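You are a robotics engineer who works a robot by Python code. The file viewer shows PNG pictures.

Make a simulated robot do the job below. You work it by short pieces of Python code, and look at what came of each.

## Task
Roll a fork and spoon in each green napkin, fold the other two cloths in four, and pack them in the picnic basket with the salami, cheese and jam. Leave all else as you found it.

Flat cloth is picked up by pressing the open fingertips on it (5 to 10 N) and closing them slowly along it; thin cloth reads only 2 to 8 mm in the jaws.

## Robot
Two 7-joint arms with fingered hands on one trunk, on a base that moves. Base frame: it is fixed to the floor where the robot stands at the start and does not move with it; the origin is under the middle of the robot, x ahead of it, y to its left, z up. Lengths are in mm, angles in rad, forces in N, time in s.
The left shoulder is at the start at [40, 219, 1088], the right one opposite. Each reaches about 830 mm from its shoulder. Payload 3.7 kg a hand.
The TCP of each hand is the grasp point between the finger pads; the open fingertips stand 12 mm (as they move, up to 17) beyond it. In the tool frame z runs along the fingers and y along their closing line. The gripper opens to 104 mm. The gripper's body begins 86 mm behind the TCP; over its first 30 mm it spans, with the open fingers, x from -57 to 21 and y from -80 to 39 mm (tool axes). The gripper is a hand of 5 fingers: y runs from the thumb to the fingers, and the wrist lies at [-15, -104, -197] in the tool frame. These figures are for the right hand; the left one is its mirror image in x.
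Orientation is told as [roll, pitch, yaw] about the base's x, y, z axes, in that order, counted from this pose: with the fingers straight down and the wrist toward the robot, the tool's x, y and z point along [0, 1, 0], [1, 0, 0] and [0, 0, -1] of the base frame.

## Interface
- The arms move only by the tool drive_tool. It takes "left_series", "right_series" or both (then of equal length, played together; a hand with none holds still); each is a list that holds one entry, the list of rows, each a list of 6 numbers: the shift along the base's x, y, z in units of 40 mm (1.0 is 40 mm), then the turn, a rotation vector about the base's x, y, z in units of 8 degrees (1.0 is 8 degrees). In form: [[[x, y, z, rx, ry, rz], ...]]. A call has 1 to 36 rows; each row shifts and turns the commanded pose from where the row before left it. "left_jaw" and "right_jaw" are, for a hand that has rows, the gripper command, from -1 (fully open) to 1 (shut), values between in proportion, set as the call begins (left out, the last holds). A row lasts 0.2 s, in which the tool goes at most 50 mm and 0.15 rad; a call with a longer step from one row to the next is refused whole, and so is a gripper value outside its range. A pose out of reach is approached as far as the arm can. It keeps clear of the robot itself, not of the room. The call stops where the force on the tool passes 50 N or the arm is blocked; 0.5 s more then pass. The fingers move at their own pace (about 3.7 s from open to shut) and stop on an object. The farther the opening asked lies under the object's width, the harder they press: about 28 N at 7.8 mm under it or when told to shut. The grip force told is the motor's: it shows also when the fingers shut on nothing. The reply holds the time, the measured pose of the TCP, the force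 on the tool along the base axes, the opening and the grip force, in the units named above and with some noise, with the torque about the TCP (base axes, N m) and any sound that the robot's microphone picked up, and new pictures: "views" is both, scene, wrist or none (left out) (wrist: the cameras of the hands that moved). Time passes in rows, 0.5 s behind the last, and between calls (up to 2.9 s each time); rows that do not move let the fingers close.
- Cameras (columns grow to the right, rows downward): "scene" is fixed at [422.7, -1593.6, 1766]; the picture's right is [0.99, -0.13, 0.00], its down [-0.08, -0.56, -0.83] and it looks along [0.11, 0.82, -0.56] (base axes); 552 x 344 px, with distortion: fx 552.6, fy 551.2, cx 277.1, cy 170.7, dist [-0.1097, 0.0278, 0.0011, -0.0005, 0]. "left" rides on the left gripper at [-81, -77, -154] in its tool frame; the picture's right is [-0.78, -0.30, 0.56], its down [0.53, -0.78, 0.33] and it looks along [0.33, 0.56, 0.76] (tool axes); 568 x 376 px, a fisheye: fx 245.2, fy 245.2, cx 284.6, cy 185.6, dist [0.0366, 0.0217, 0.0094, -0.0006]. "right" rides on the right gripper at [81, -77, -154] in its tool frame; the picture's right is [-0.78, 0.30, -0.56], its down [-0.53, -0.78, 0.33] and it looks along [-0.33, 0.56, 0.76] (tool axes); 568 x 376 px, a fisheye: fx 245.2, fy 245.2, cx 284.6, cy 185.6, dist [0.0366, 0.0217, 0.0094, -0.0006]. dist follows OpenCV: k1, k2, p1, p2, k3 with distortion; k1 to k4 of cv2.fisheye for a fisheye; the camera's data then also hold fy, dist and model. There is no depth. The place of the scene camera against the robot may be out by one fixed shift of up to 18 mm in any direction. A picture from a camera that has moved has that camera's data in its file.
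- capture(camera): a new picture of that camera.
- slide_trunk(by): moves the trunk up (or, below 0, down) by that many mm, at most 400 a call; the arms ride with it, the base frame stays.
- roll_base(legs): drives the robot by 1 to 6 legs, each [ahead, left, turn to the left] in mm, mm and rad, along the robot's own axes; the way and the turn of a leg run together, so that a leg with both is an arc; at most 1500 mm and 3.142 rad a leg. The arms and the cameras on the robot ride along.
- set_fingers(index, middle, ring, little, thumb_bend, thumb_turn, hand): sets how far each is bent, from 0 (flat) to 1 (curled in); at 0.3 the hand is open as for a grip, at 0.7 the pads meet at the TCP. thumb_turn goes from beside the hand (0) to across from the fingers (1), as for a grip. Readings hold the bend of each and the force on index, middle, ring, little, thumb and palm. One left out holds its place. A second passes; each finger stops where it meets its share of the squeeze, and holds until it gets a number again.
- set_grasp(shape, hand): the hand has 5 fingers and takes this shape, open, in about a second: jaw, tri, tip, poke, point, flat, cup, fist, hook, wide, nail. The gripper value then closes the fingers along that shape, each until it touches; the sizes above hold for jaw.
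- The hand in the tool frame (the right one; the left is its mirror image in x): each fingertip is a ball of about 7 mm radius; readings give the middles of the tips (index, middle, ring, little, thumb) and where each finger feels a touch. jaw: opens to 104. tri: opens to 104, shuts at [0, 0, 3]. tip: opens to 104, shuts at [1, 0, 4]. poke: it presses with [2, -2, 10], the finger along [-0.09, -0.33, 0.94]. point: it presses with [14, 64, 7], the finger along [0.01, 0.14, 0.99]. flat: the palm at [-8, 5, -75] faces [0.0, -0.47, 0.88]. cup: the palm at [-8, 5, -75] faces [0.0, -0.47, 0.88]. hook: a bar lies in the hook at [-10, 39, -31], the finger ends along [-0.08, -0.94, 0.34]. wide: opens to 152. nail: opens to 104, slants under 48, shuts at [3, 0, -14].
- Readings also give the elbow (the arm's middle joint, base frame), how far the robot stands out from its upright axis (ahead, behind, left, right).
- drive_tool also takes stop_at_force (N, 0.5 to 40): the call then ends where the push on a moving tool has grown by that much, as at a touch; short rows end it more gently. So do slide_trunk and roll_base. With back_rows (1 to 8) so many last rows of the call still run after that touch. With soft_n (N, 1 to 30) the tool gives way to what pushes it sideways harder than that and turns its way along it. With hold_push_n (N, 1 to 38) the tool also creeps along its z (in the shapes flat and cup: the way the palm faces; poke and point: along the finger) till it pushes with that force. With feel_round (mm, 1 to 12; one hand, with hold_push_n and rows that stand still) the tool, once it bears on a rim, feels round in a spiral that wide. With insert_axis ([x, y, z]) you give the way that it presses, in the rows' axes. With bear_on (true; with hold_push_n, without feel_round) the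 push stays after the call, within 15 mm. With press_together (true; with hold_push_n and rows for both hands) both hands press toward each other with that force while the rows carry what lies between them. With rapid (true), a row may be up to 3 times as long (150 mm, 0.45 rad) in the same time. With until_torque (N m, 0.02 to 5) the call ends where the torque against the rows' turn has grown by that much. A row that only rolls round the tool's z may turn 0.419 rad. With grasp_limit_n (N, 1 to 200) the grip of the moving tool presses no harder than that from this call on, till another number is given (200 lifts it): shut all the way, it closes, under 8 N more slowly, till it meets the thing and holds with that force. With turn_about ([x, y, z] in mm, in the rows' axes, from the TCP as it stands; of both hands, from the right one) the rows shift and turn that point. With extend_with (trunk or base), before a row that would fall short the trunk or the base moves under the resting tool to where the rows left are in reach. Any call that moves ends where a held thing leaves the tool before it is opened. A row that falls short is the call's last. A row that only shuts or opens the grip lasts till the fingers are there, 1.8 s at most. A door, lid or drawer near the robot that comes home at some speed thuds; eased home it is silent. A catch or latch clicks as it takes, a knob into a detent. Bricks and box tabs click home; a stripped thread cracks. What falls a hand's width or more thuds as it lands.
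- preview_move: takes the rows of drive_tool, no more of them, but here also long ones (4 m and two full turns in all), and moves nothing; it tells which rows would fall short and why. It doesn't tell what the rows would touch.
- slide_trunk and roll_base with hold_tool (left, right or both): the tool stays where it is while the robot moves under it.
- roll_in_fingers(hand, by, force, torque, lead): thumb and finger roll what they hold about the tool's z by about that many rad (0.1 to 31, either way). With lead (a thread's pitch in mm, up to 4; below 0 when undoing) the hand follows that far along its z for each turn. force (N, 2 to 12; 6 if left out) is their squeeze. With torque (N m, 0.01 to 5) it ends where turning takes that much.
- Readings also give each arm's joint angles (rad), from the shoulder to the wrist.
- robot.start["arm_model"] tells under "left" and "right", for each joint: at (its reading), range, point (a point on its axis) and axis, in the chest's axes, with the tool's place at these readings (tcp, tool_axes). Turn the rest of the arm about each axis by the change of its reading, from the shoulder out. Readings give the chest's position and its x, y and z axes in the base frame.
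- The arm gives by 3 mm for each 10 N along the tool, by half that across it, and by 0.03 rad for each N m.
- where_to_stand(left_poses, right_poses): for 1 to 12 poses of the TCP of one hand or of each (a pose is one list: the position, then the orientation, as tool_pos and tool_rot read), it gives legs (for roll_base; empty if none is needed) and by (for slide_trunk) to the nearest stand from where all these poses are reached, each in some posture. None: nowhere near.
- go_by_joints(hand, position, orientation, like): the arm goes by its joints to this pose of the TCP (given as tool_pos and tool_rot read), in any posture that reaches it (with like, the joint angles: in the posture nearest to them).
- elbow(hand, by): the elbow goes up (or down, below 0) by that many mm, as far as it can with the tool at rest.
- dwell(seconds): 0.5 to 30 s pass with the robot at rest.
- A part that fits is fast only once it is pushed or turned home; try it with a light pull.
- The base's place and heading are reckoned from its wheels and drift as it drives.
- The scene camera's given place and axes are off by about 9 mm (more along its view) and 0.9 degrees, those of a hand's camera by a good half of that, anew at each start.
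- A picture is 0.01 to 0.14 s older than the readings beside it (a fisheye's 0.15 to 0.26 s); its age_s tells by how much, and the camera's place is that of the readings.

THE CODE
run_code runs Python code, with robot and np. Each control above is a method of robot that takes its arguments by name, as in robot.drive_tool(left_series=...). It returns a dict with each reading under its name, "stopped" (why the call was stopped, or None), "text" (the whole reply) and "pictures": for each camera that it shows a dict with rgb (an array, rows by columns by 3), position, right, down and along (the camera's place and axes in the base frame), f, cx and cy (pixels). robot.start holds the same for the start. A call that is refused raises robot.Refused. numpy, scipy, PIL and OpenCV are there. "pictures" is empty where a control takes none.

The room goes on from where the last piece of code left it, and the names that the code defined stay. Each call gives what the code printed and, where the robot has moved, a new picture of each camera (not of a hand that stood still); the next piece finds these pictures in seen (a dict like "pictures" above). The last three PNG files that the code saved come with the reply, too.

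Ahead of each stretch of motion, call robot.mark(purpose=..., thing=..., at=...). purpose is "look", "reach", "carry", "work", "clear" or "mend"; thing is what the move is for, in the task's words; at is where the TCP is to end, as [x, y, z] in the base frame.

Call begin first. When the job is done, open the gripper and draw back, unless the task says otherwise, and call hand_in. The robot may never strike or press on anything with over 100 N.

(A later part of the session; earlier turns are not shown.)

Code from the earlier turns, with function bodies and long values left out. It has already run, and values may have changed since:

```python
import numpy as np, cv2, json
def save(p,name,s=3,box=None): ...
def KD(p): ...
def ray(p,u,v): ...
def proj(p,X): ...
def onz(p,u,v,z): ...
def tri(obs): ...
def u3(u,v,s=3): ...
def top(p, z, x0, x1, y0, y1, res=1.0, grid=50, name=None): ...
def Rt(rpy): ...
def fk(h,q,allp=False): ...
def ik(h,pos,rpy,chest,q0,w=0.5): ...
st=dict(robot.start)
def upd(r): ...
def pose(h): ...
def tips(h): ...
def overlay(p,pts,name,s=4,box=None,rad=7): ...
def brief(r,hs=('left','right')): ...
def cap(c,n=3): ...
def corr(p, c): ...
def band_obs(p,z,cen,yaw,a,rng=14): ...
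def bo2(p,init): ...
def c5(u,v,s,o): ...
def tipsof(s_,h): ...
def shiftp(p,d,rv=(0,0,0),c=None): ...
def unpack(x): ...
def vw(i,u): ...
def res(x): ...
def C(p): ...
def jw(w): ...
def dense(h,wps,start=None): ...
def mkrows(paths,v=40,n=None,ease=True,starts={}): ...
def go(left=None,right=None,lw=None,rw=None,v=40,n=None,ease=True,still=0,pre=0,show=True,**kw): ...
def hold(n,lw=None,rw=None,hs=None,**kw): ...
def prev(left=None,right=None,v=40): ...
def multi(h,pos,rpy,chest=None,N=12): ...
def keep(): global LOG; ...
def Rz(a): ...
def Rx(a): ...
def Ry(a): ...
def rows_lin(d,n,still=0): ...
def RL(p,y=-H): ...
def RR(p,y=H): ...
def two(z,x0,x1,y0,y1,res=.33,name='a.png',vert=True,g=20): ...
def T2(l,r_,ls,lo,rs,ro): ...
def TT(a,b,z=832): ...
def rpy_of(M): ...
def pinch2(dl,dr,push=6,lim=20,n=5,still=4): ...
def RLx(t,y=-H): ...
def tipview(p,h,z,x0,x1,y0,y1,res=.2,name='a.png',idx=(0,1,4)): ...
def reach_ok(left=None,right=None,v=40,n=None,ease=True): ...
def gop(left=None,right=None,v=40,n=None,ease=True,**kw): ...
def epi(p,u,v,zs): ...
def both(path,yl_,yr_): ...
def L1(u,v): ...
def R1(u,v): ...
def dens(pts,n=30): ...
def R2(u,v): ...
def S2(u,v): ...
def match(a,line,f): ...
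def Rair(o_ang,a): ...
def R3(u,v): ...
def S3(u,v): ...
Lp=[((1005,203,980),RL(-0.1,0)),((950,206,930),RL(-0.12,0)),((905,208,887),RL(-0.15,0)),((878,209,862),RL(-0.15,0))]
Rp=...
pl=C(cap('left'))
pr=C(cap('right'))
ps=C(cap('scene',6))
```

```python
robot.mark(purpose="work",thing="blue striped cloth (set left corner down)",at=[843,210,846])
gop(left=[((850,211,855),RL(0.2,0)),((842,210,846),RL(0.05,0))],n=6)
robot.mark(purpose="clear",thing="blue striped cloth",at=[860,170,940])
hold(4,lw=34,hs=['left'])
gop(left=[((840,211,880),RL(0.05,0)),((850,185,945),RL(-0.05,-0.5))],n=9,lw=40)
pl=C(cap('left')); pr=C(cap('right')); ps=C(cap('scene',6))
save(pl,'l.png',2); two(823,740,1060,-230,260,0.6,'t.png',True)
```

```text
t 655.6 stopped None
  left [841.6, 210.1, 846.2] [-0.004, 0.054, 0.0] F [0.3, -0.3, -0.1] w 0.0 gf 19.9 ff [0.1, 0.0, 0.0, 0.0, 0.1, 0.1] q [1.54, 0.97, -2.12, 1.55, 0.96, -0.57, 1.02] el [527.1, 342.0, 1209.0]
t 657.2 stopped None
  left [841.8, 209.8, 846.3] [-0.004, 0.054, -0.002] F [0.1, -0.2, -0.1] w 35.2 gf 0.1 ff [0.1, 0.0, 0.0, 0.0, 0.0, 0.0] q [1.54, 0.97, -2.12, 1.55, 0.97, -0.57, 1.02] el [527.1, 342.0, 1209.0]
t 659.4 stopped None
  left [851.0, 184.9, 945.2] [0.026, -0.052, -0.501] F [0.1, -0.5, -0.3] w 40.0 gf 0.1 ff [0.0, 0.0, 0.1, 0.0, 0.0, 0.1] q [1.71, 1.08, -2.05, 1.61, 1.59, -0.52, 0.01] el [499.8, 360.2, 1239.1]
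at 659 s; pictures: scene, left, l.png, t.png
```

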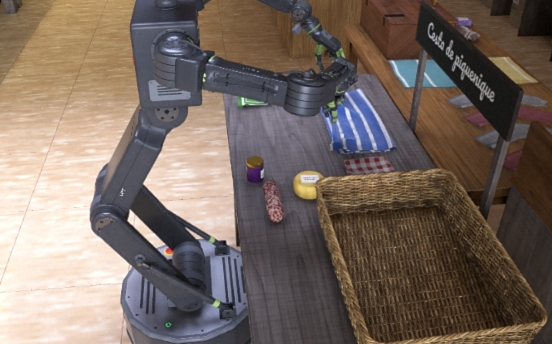

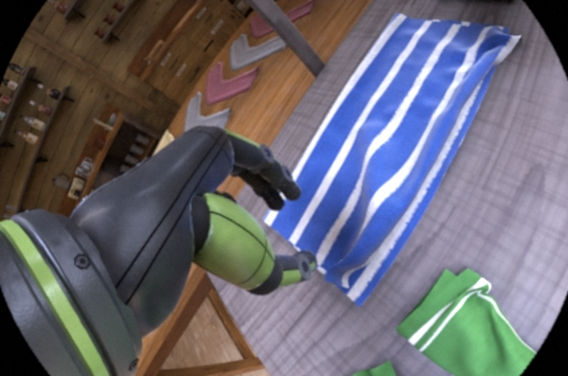

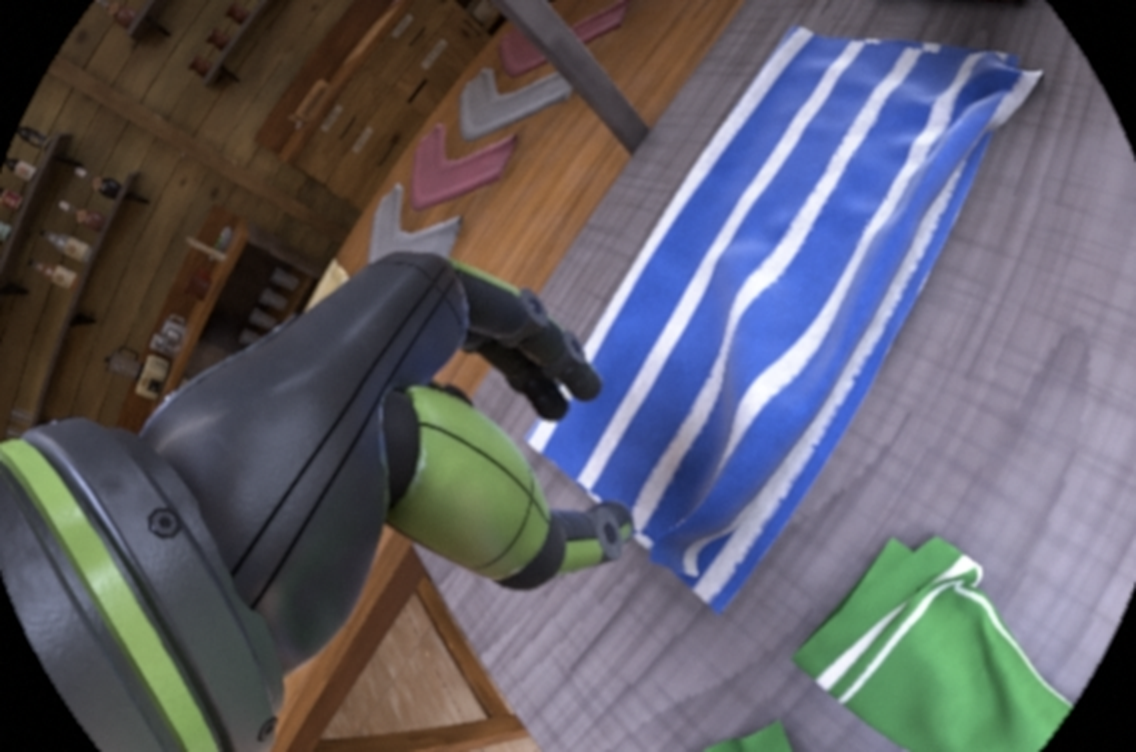

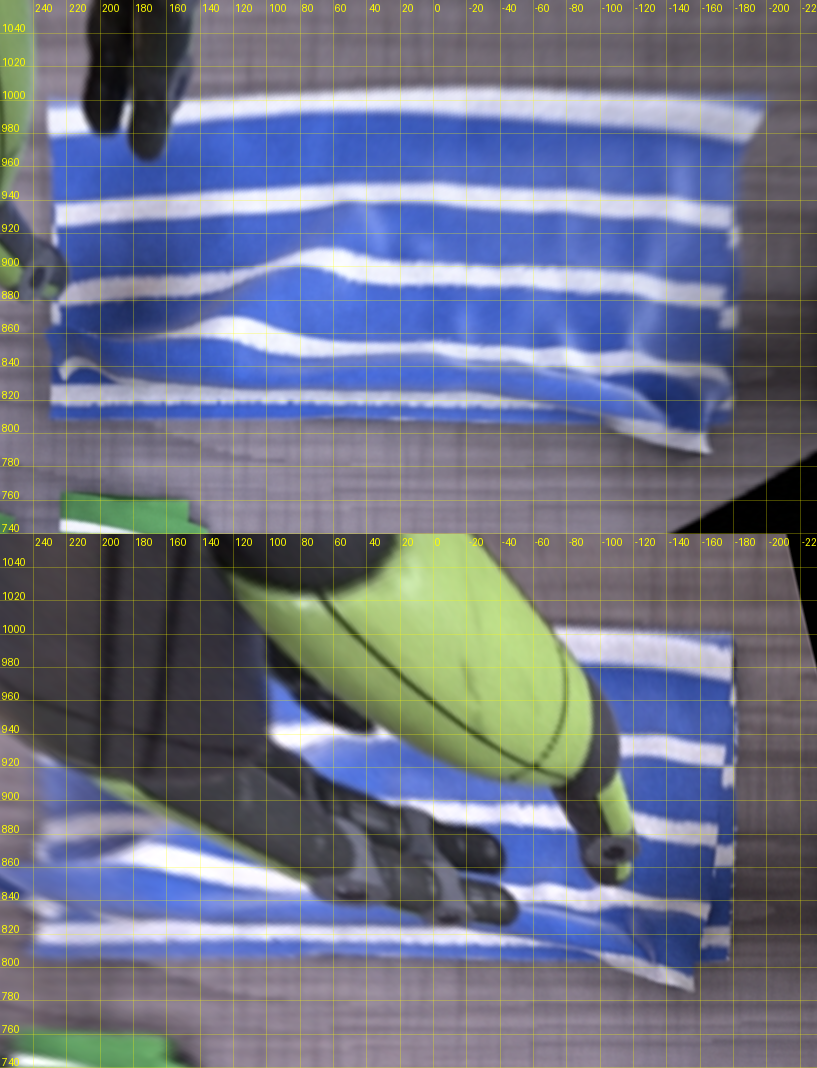

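```python
ps=C(cap('scene',6))
save(ps,'s.png',4.5,(300,155,552,344))
top(ps,830,650,1100,-1050,-400,res=0.7,grid=50,name='t.png')
top(ps,935,650,1100,-1050,-400,res=0.7,grid=50,name='t2.png')
```

```text
Traceback (most recent call last):
  File "code203", line 2, in <module>
    save(ps,'s.png',4.5,(300,155,552,344))
    ~~~~^^^^^^^^^^^^^^^^^^^^^^^^^^^^^^^^^^
  File "code1", line 11, in save
    Image.fromarray(im).resize((im.shape[1]*s,im.shape[0]*s),Image.LANCZOS).save(name)
    ~~~~~~~~~~~~~~~~~~~~~~~~~~^^^^^^^^^^^^^^^^^^^^^^^^^^^^^^^^^^^^^^^^^^^^^
TypeError: 'float' object cannot be interpreted as an integer
at 659 s; pictures: none, as the robot has not moved
```

```python
save(ps,'s.png',5,(300,155,552,344))
top(ps,830,650,1100,-1050,-400,res=0.7,grid=50,name='t.png')
top(ps,935,650,1100,-1050,-400,res=0.7,grid=50,name='t2.png')
```

```text
at 659 s; pictures: s.png, t.png, t2.png
```

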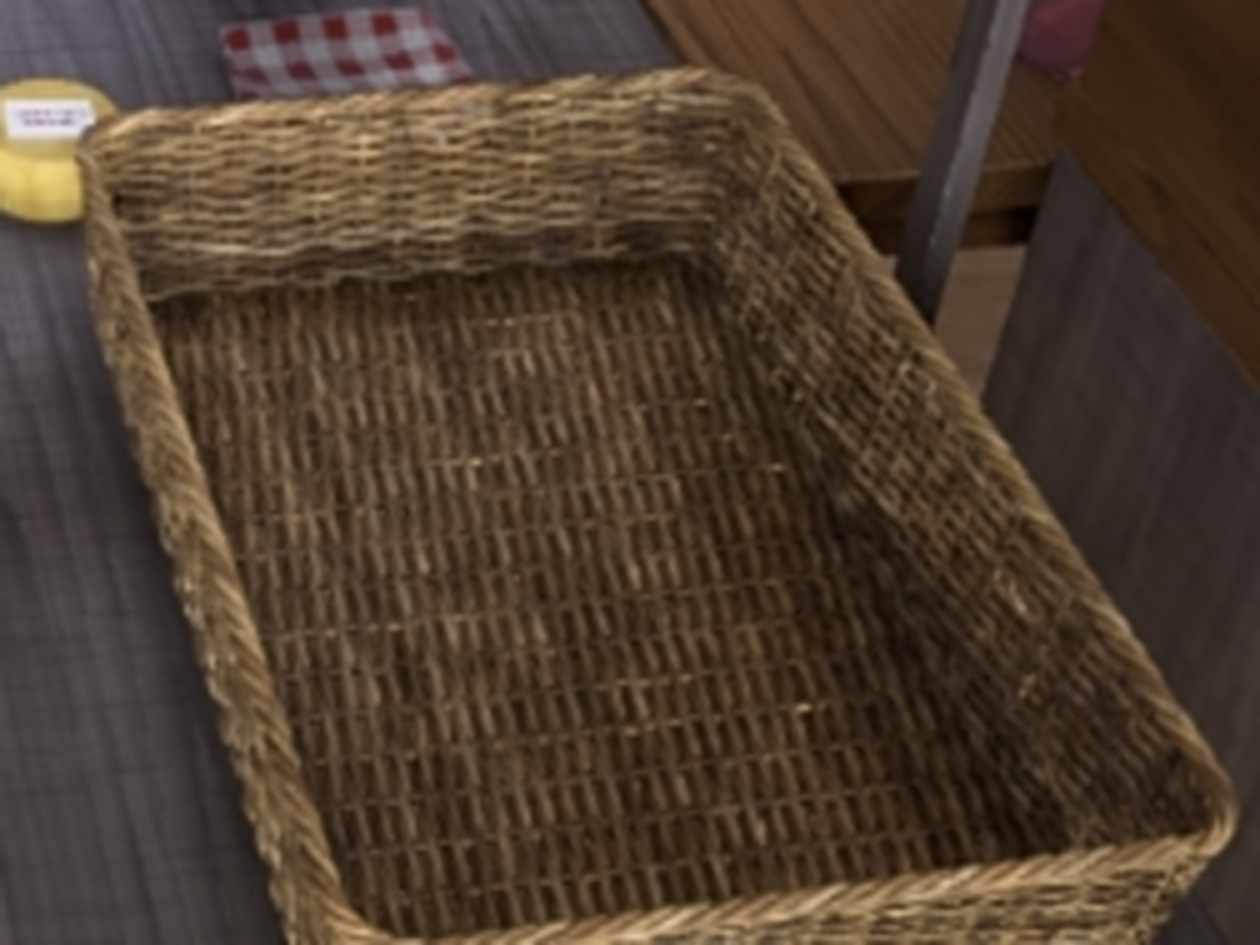

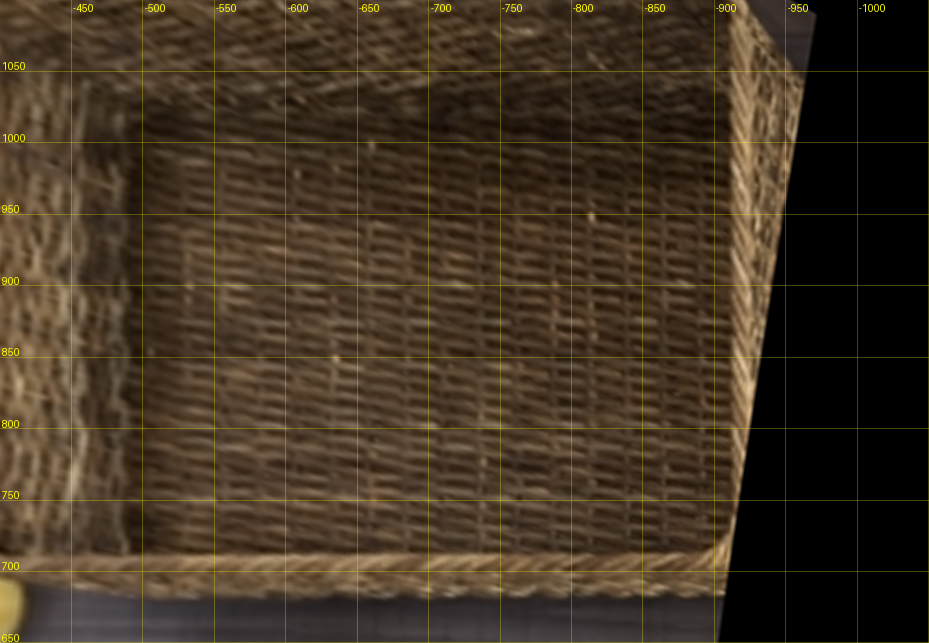

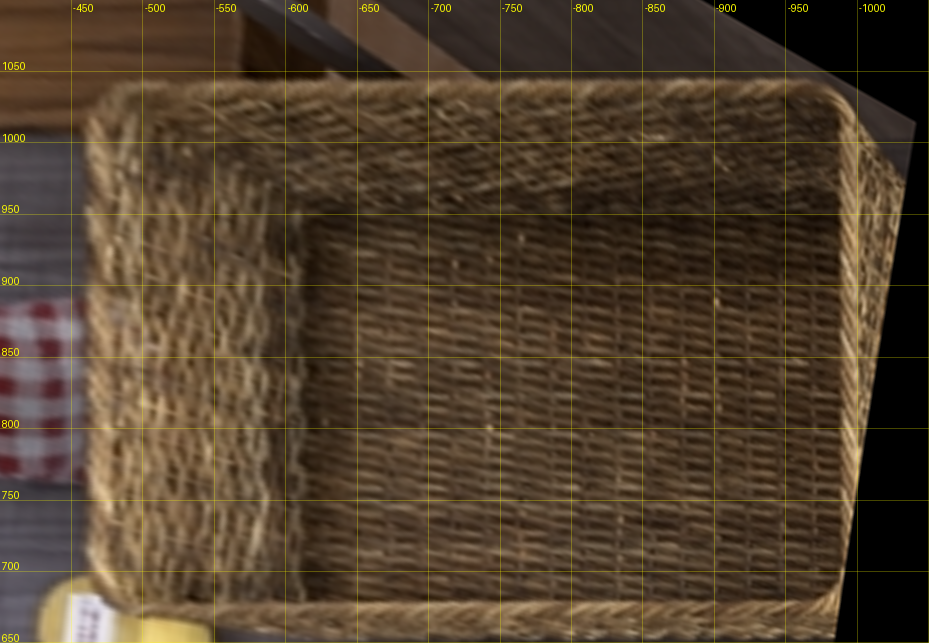

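```python
robot.mark(purpose="reach",thing="blue striped cloth (second fold)",at=[965,29,837])
r=robot.roll_base(legs=[[80,0,0]]); upd(r); brief(r)
print(st['robot x, y, heading'],st['chest position'])
Lp=[((965,90,925),RL(0,-1.3)),((965,29,885),RL(0))]
Rp=[((862,-30,910),RR(0)),((862,23,885),RR(0))]
print(reach_ok(Lp+[((965,29,833),RL(0))],Rp+[((862,23,833),RR(0))],25))
pl=C(cap('left')); pr=C(cap('right')); two(823,740,1060,-230,260,0.6,'t.png',True)
```

```text
t 661.2 stopped None
  left [930.7, 186.2, 944.3] [0.026, -0.051, -0.499] F [-0.2, -0.4, -0.2] w 40.0 gf 0.0 ff [0.1, 0.0, 0.1, 0.1, 0.0, 0.1] q [1.71, 1.08, -2.05, 1.61, 1.58, -0.52, 0.02] el [578.8, 361.1, 1239.1]
  right [870.4, -129.1, 929.2] [-0.154, 0.019, 1.707] F [-0.2, 0.0, -0.4] w 27.2 gf 0.0 ff [0.0, 0.0, 0.0, 0.0, 0.0, 0.0] q [1.46, 0.47, -1.7, 1.52, 1.82, -0.81, -0.86] el [708.9, -475.3, 1188.9]
[377.6, -130.3, 0.009] [382.8, -129.5, 1224.4]
True
at 661 s; pictures: scene, right, left, t.png
```

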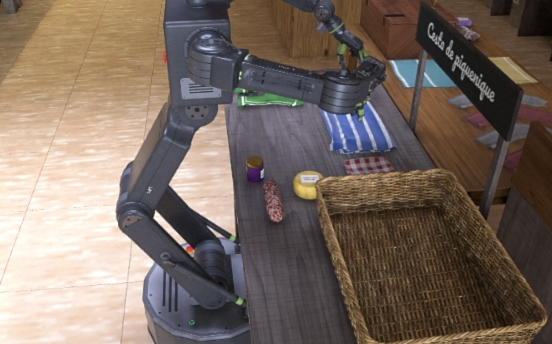

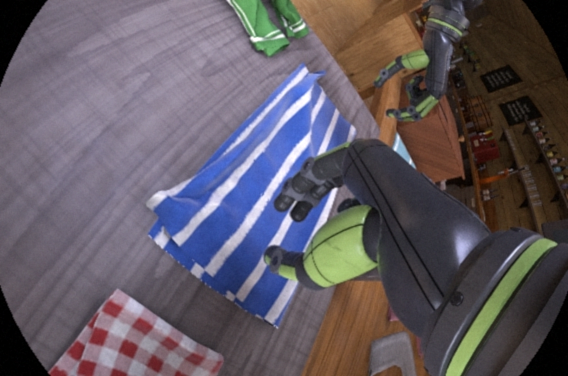

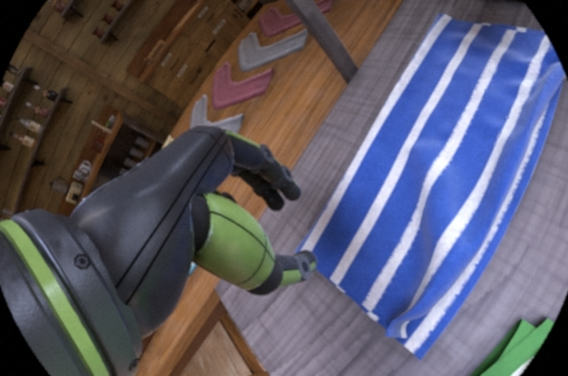

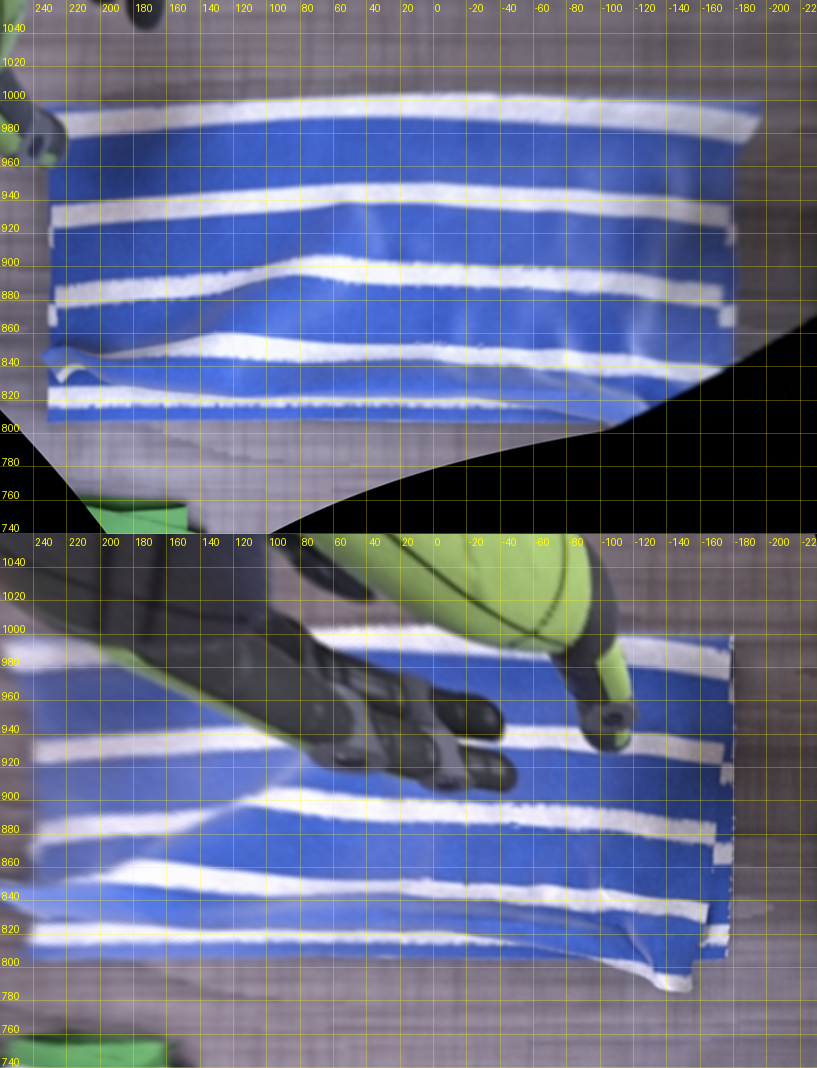

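```python
Lp=[((968,95,925),RL(0,-1.3)),((970,35,885),RL(0)),((970,29,860),RL(0)),((970,29,840),RL(0))]
Rp=[((853,-40,912),RR(0)),((850,18,885),RR(0)),((850,23,860),RR(0)),((850,23,840),RR(0))]
gop(left=Lp,right=Rp,v=20,lw=42,rw=42)
pl=C(cap('left')); pr=C(cap('right')); ps=C(cap('scene',6))
save(pl,'l.png',2); save(pr,'r.png',2); save(ps,'s.png',7,(300,30,430,170))
```

```text
t 666.3 stopped None
  left [970.1, 28.6, 839.8] [0.0, 0.002, -1.571] F [0.1, -0.3, 0.2] w 41.8 gf 0.0 ff [0.1, 0.0, 0.0, 0.0, 0.0, 0.0] q [1.28, 0.35, -1.65, 0.58, 2.26, -1.16, -1.59] el [707.0, 178.9, 1135.2]
  right [849.3, 23.5, 840.7] [0.003, 0.002, 1.569] F [-0.3, 0.3, 0.2] w 41.2 gf 0.0 ff [0.1, 0.0, 0.1, 0.1, 0.0, 0.0] q [1.28, -0.01, -1.75, 1.04, 1.8, -0.72, -0.68] el [721.2, -324.0, 1129.9]
at 666 s; pictures: scene, right, left, l.png, r.png, s.png
```

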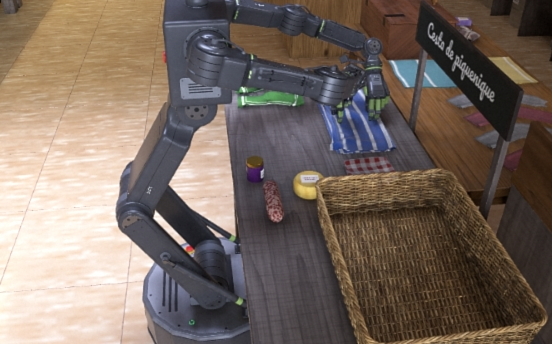

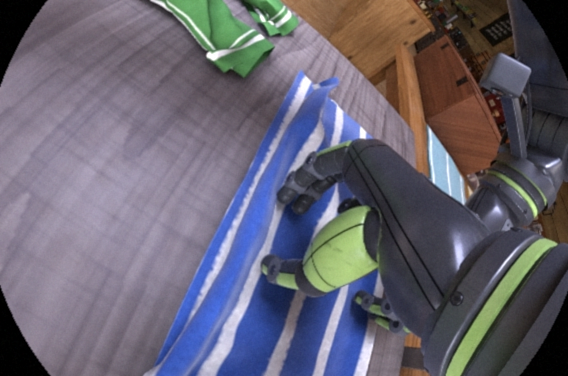

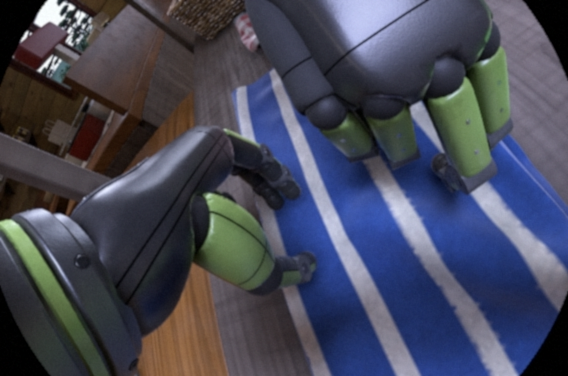

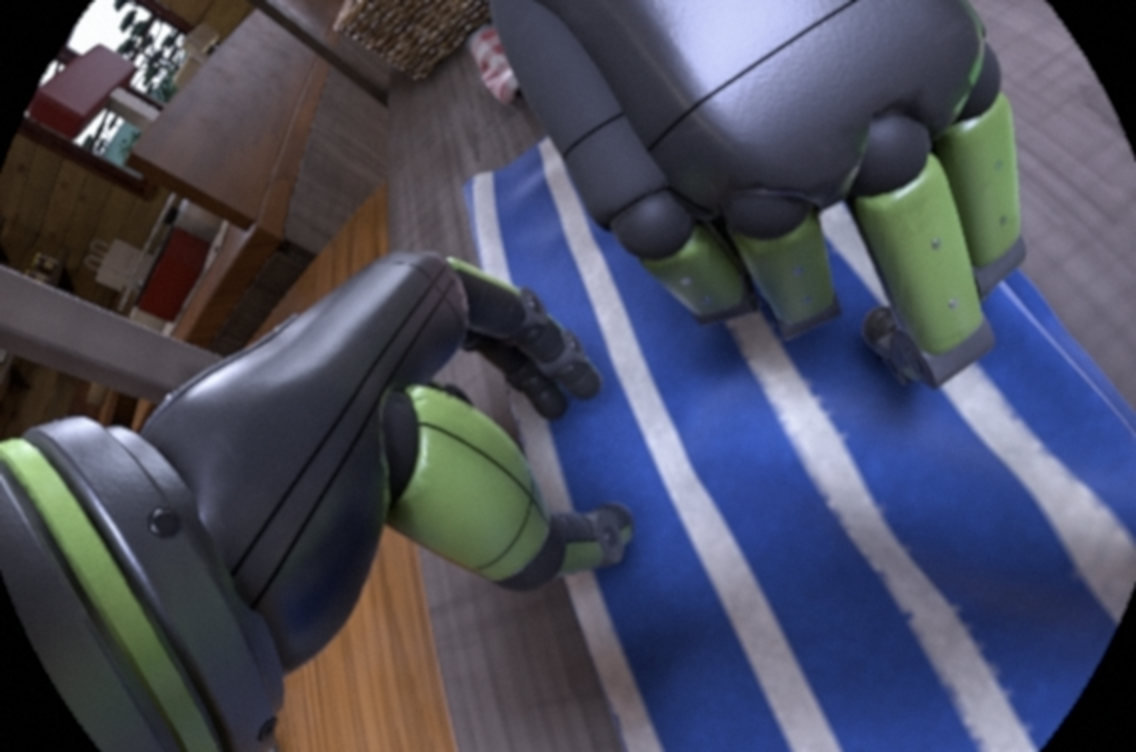

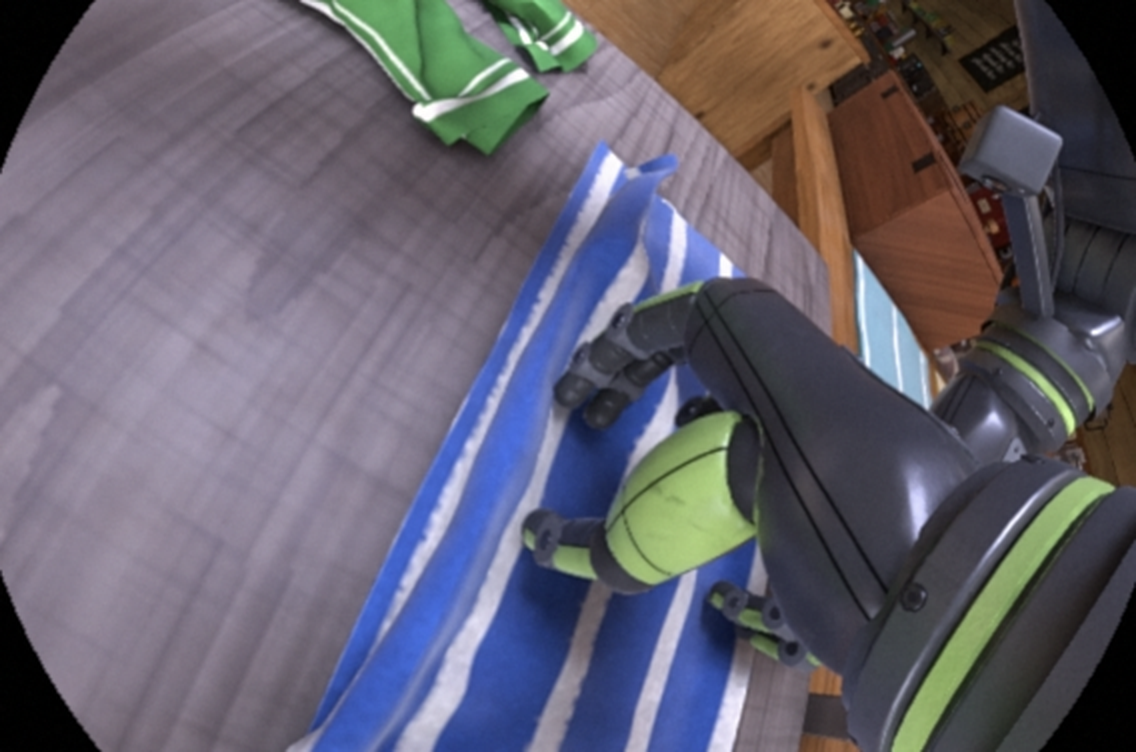

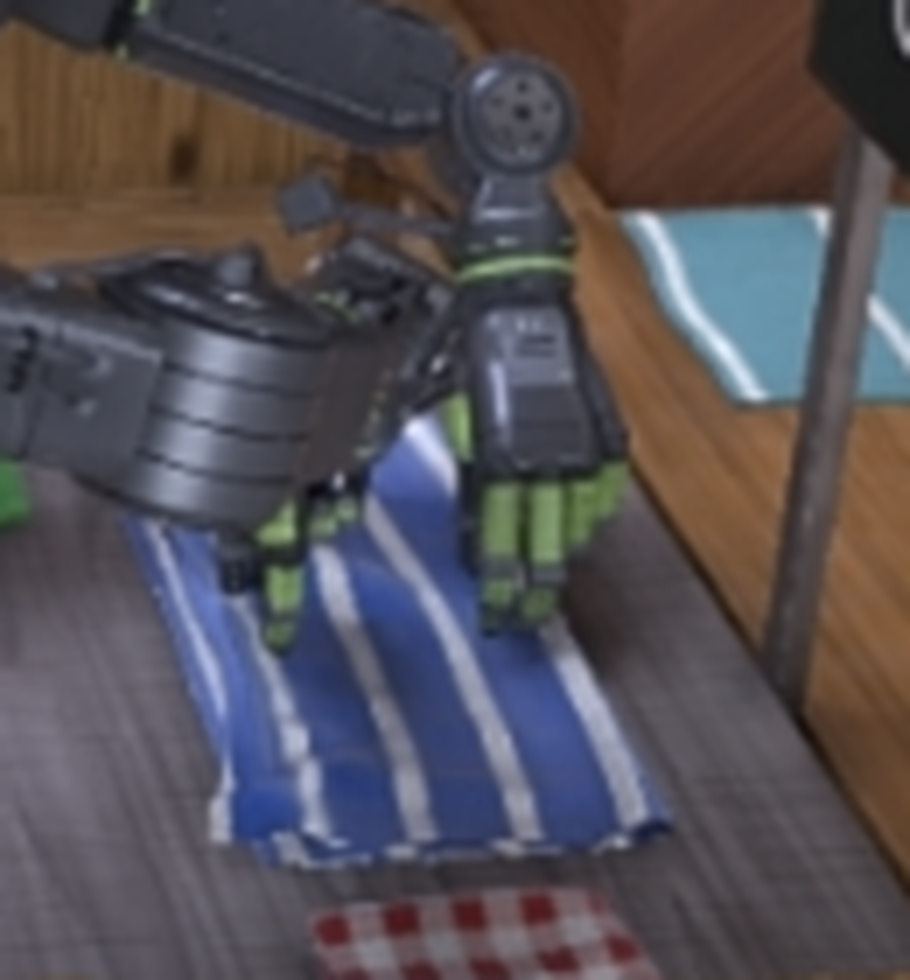

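```python
robot.mark(purpose="work",thing="blue striped cloth (second fold)",at=[960,29,900])
pinch2((0,0,0),(0,0,0),push=7,n=5)
gop(left=[((970,28,860),RL(0)),((962,27,900),RL(0))],right=[((850,24,860),RR(0)),((842,25,900),RR(0))],v=12)
pl=C(cap('left')); pr=C(cap('right')); ps=C(cap('scene',6))
save(pl,'l.png',2); save(pr,'r.png',2); save(ps,'s.png',7,(300,30,430,170))
```

```text
t 667.6 stopped None
  left [970.2, 27.9, 834.3] [0.002, -0.005, -1.569] F [-0.9, -0.5, 8.2] w 42.4 gf 0.0 ff [0.0, 0.1, 0.0, 0.0, 0.0, 0.1] q [1.26, 0.32, -1.64, 0.52, 2.26, -1.18, -1.62] el [707.9, 170.1, 1130.0]
  right [849.2, 24.2, 833.0] [0.003, -0.005, 1.567] F [-0.2, 0.2, 6.0] w 41.2 gf 0.0 ff [0.1, 0.0, 0.0, 0.0, 0.1, 0.1] q [1.25, -0.02, -1.74, 1.01, 1.81, -0.72, -0.72] el [718.1, -321.1, 1122.1]
t 671.6 stopped None
  left [970.5, 27.7, 835.1] [0.005, 0.0, -1.571] F [0.7, -0.8, 7.1] w 0.0 gf 19.6 ff [0.1, 0.1, 0.1, 0.0, 0.0, 0.1] q [1.26, 0.32, -1.64, 0.54, 2.25, -1.17, -1.61] el [708.0, 172.1, 1130.9]
  right [849.7, 24.1, 833.1] [-0.005, -0.002, 1.567] F [0.8, 0.7, 6.9] w 0.0 gf 20.0 ff [0.1, 0.0, 0.1, 0.1, 0.0, 0.0] q [1.25, -0.02, -1.75, 1.02, 1.79, -0.71, -0.7] el [718.9, -321.1, 1123.0]
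t 673.7 stopped None
  left [961.4, 28.4, 895.4] [0.0, 0.002, -1.57] F [0.0, -0.3, -0.3] w 0.0 gf 19.8 ff [0.1, 0.1, 0.1, 0.0, 0.0, 0.0] q [1.37, 0.48, -1.63, 0.85, 2.19, -1.15, -1.41] el [700.0, 217.0, 1166.0]
  right [841.7, 24.1, 895.4] [0.009, 0.002, 1.571] F [0.0, 0.3, 0.0] w 0.0 gf 20.2 ff [0.1, 0.0, 0.0, 0.1, 0.0, 0.1] q [1.39, 0.03, -1.74, 1.19, 1.8, -0.76, -0.55] el [731.0, -338.0, 1163.8]
at 674 s; pictures: scene, right, left, l.png, r.png, s.png
```

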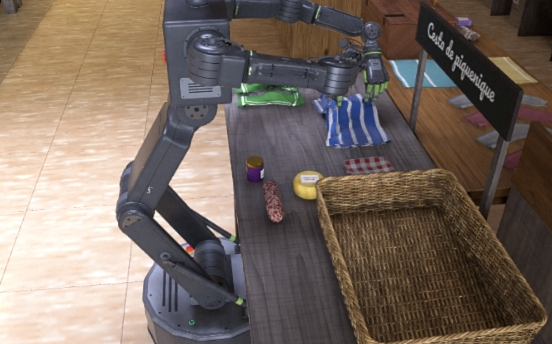

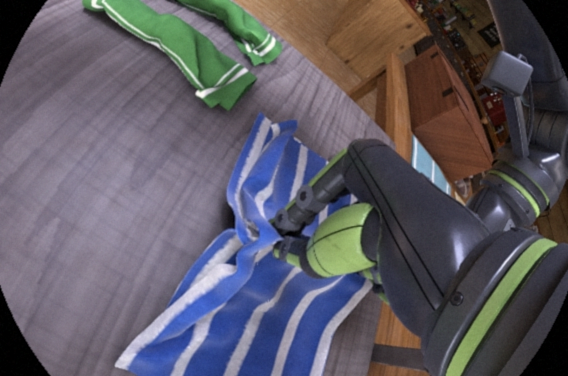

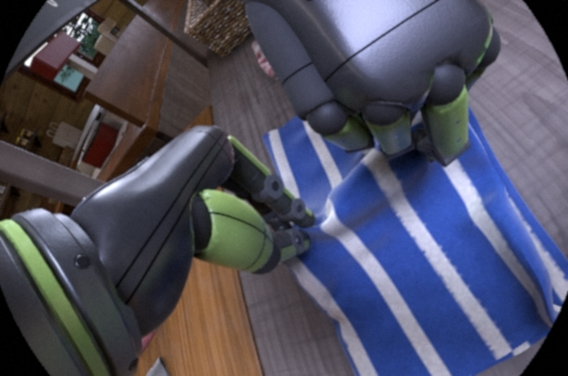

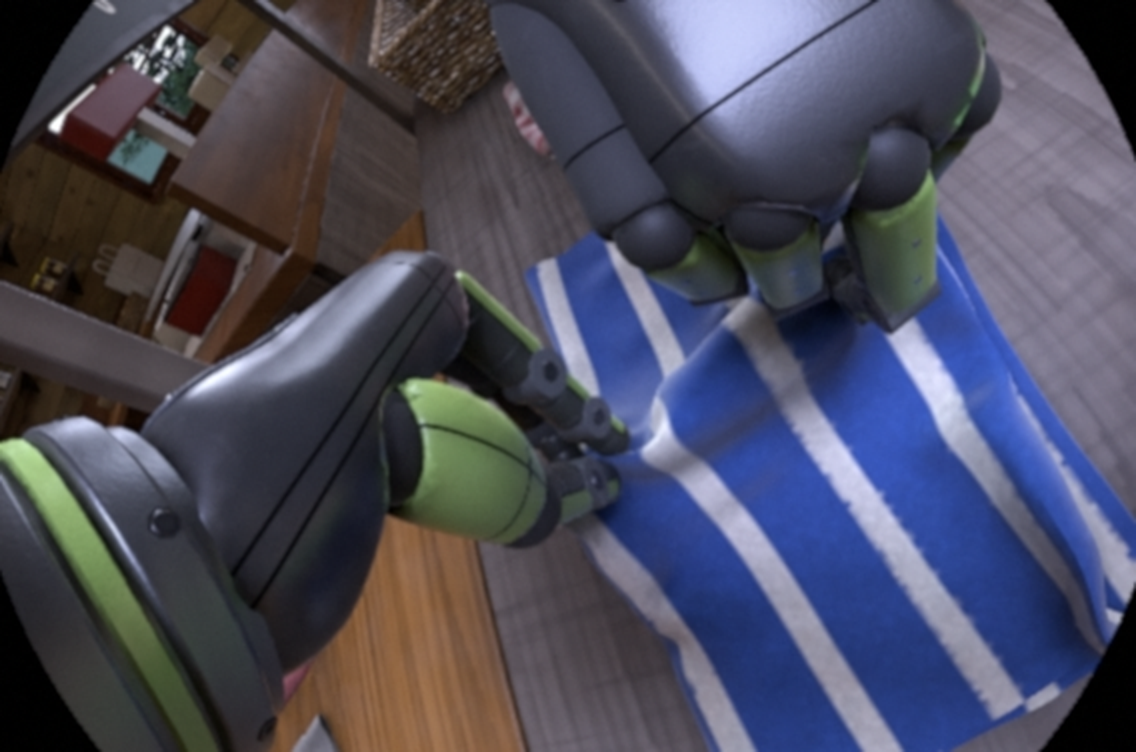

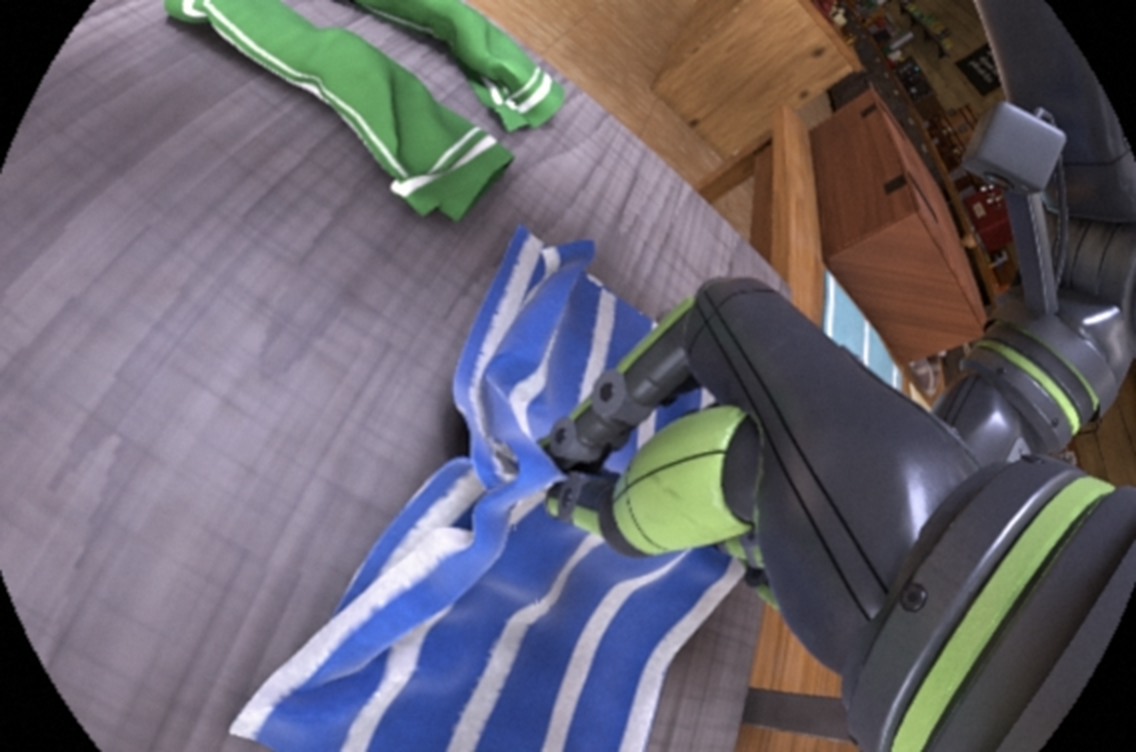

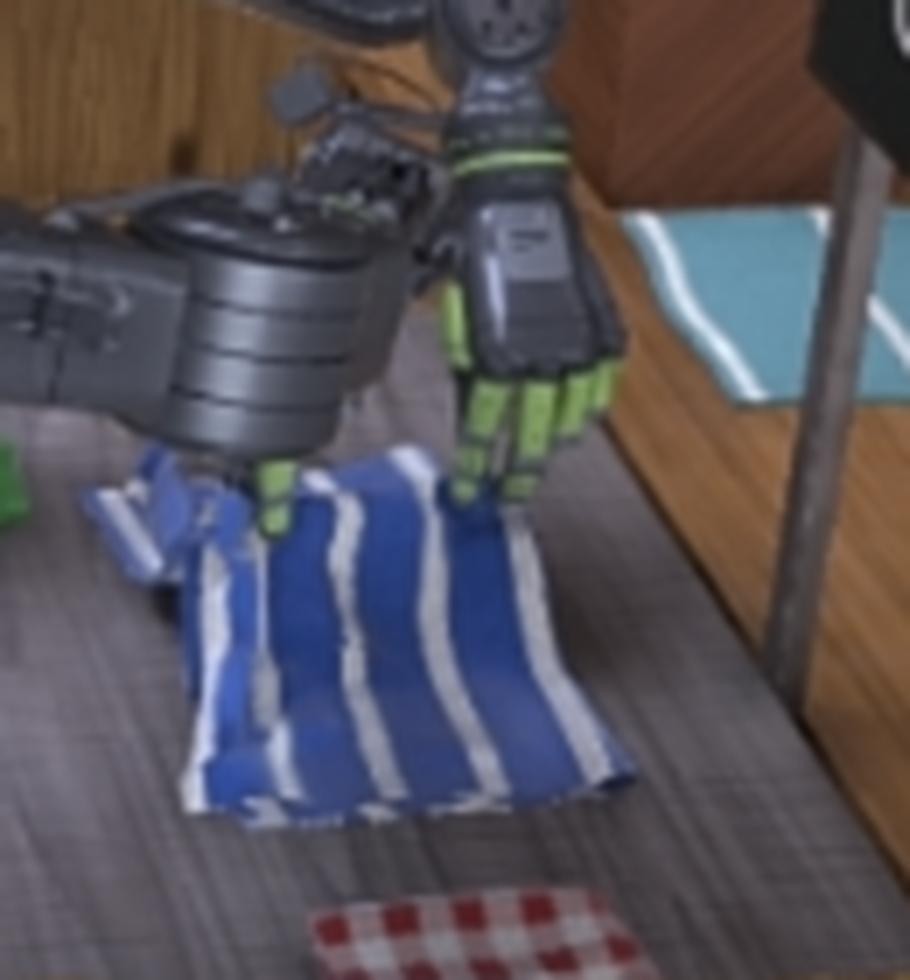

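```python
gop(left=[((950,27,980),RL(0)),((935,27,1060),RL(0))],right=[((828,25,980),RR(0)),((813,25,1060),RR(0))],v=14,still=2)
pl=C(cap('left')); pr=C(cap('right')); ps=C(cap('scene',6))
save(pl,'l.png',2); save(pr,'r.png',2); save(ps,'s.png',7,(300,10,430,150))
```

```text
t 677.9 stopped None
  left [934.4, 26.8, 1060.6] [-0.003, -0.007, -1.571] F [0.2, -0.4, -0.2] w 0.0 gf 20.9 ff [0.0, 0.1, 0.0, 0.1, 0.0, 0.1] q [1.68, 0.63, -1.65, 1.16, 2.24, -1.28, -1.13] el [681.9, 260.2, 1252.1]
  right [813.9, 25.5, 1060.2] [0.0, 0.003, 1.574] F [-0.1, 0.5, -0.2] w 0.0 gf 20.4 ff [0.1, 0.0, 0.1, 0.1, 0.0, 0.0] q [1.7, 0.1, -1.62, 1.42, 1.88, -0.93, -0.31] el [734.0, -359.0, 1263.0]
at 679 s; pictures: scene, right, left, l.png, r.png, s.png
```

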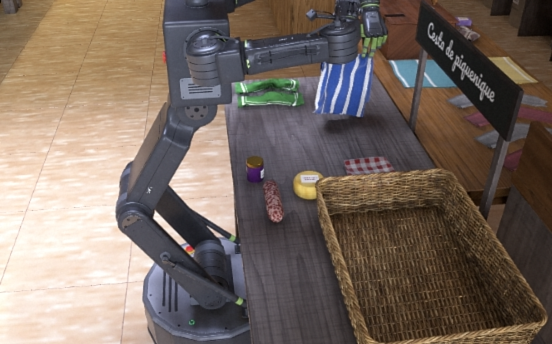

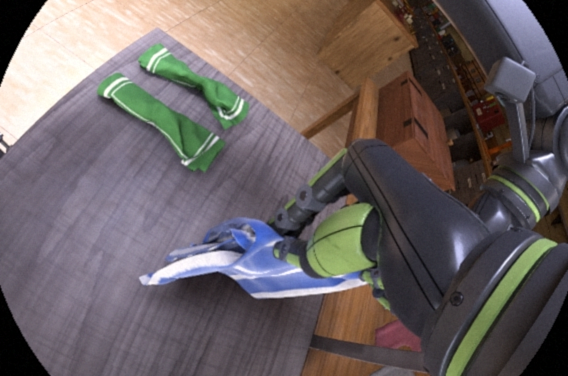

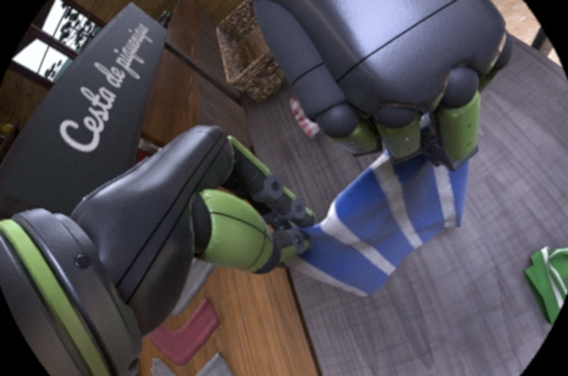

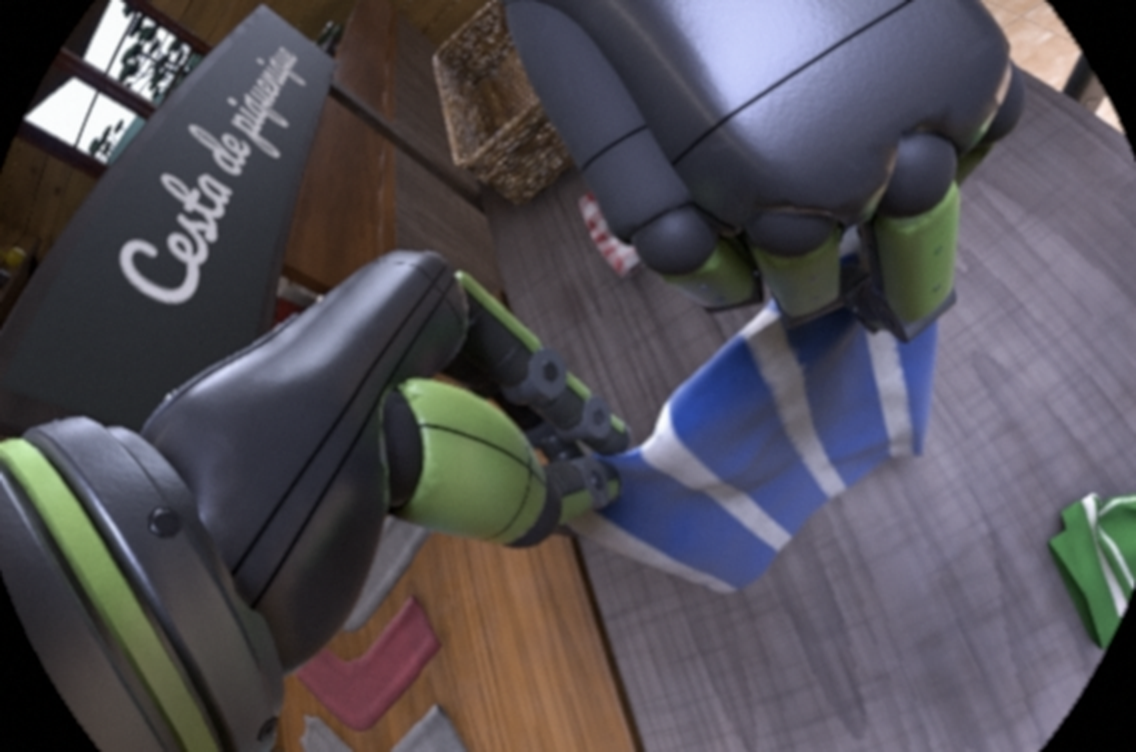

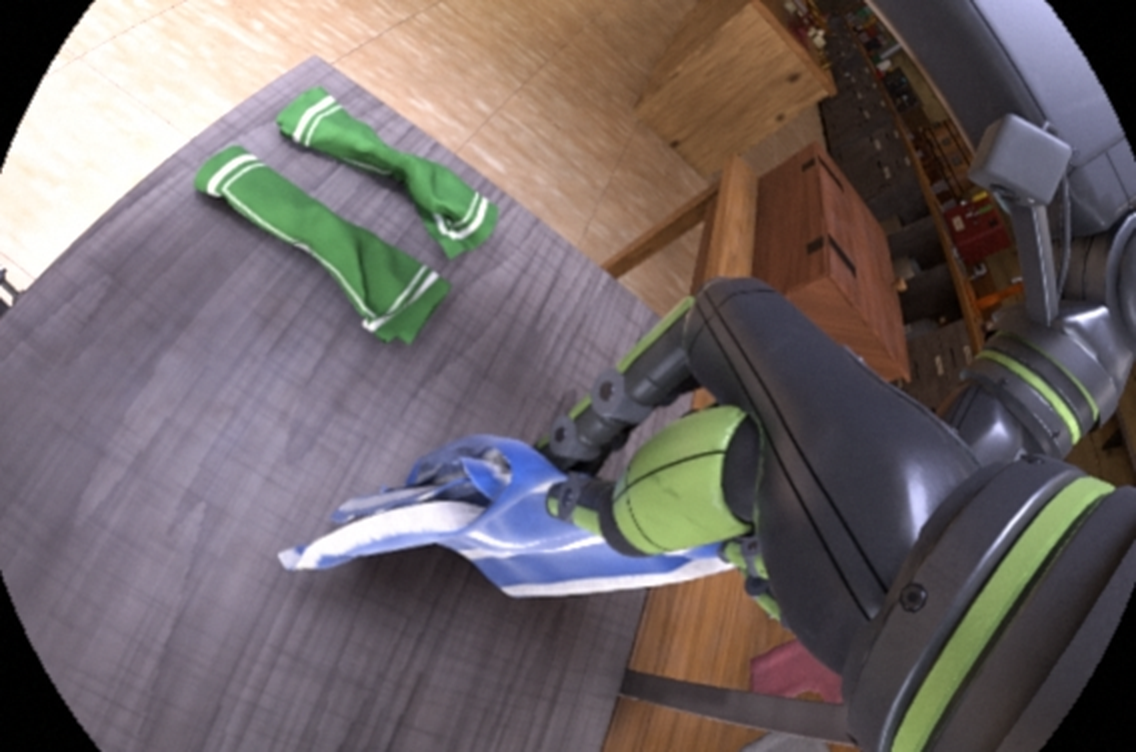

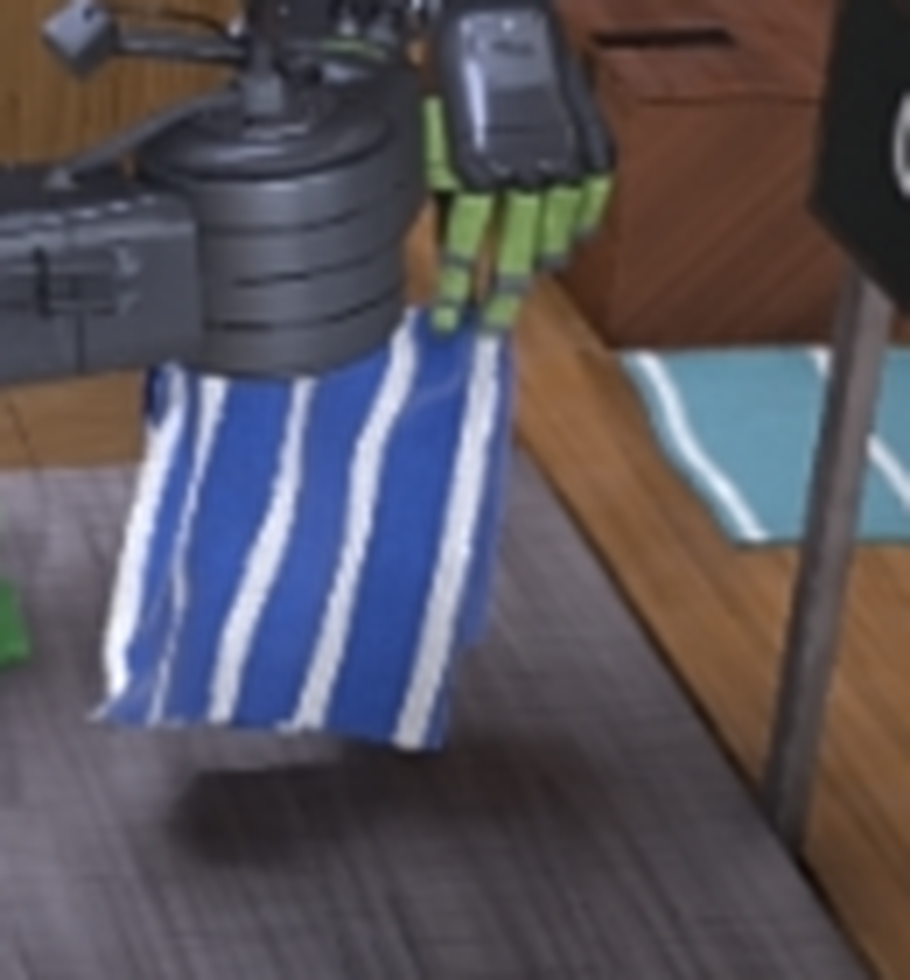

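```python
from PIL import Image, ImageDraw
im=Image.fromarray(np.clip(ps['rgb'],0,255).astype('uint8')).resize((552*4,344*4),Image.LANCZOS)
d=ImageDraw.Draw(im)
bx,by,bh=st['robot x, y, heading']
for R_,z,c in [(250,280,'red'),(280,280,'yellow'),(250,0,'cyan')]:
    pts=np.array([[bx+R_*np.cos(a),by+R_*np.sin(a),z] for a in np.linspace(0,2*np.pi,60)])
    uv=proj(ps,pts); d.line([((u+.5)*4,(v+.5)*4) for u,v in uv],fill=c)
for P in [(505,360),(510,-925)]:
    uv=proj(ps,np.array([[P[0],P[1],0],[P[0],P[1],780]])); d.line([((u+.5)*4,(v+.5)*4) for u,v in uv],fill='magenta'); print(uv)
im.crop((480,800,1240,1376)).save('s.png')
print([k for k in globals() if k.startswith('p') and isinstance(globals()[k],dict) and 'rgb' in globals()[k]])
```

```text
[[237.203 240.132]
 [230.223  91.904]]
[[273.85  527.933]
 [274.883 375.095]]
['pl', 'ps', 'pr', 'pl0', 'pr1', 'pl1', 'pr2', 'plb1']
at 679 s; pictures: s.png
```

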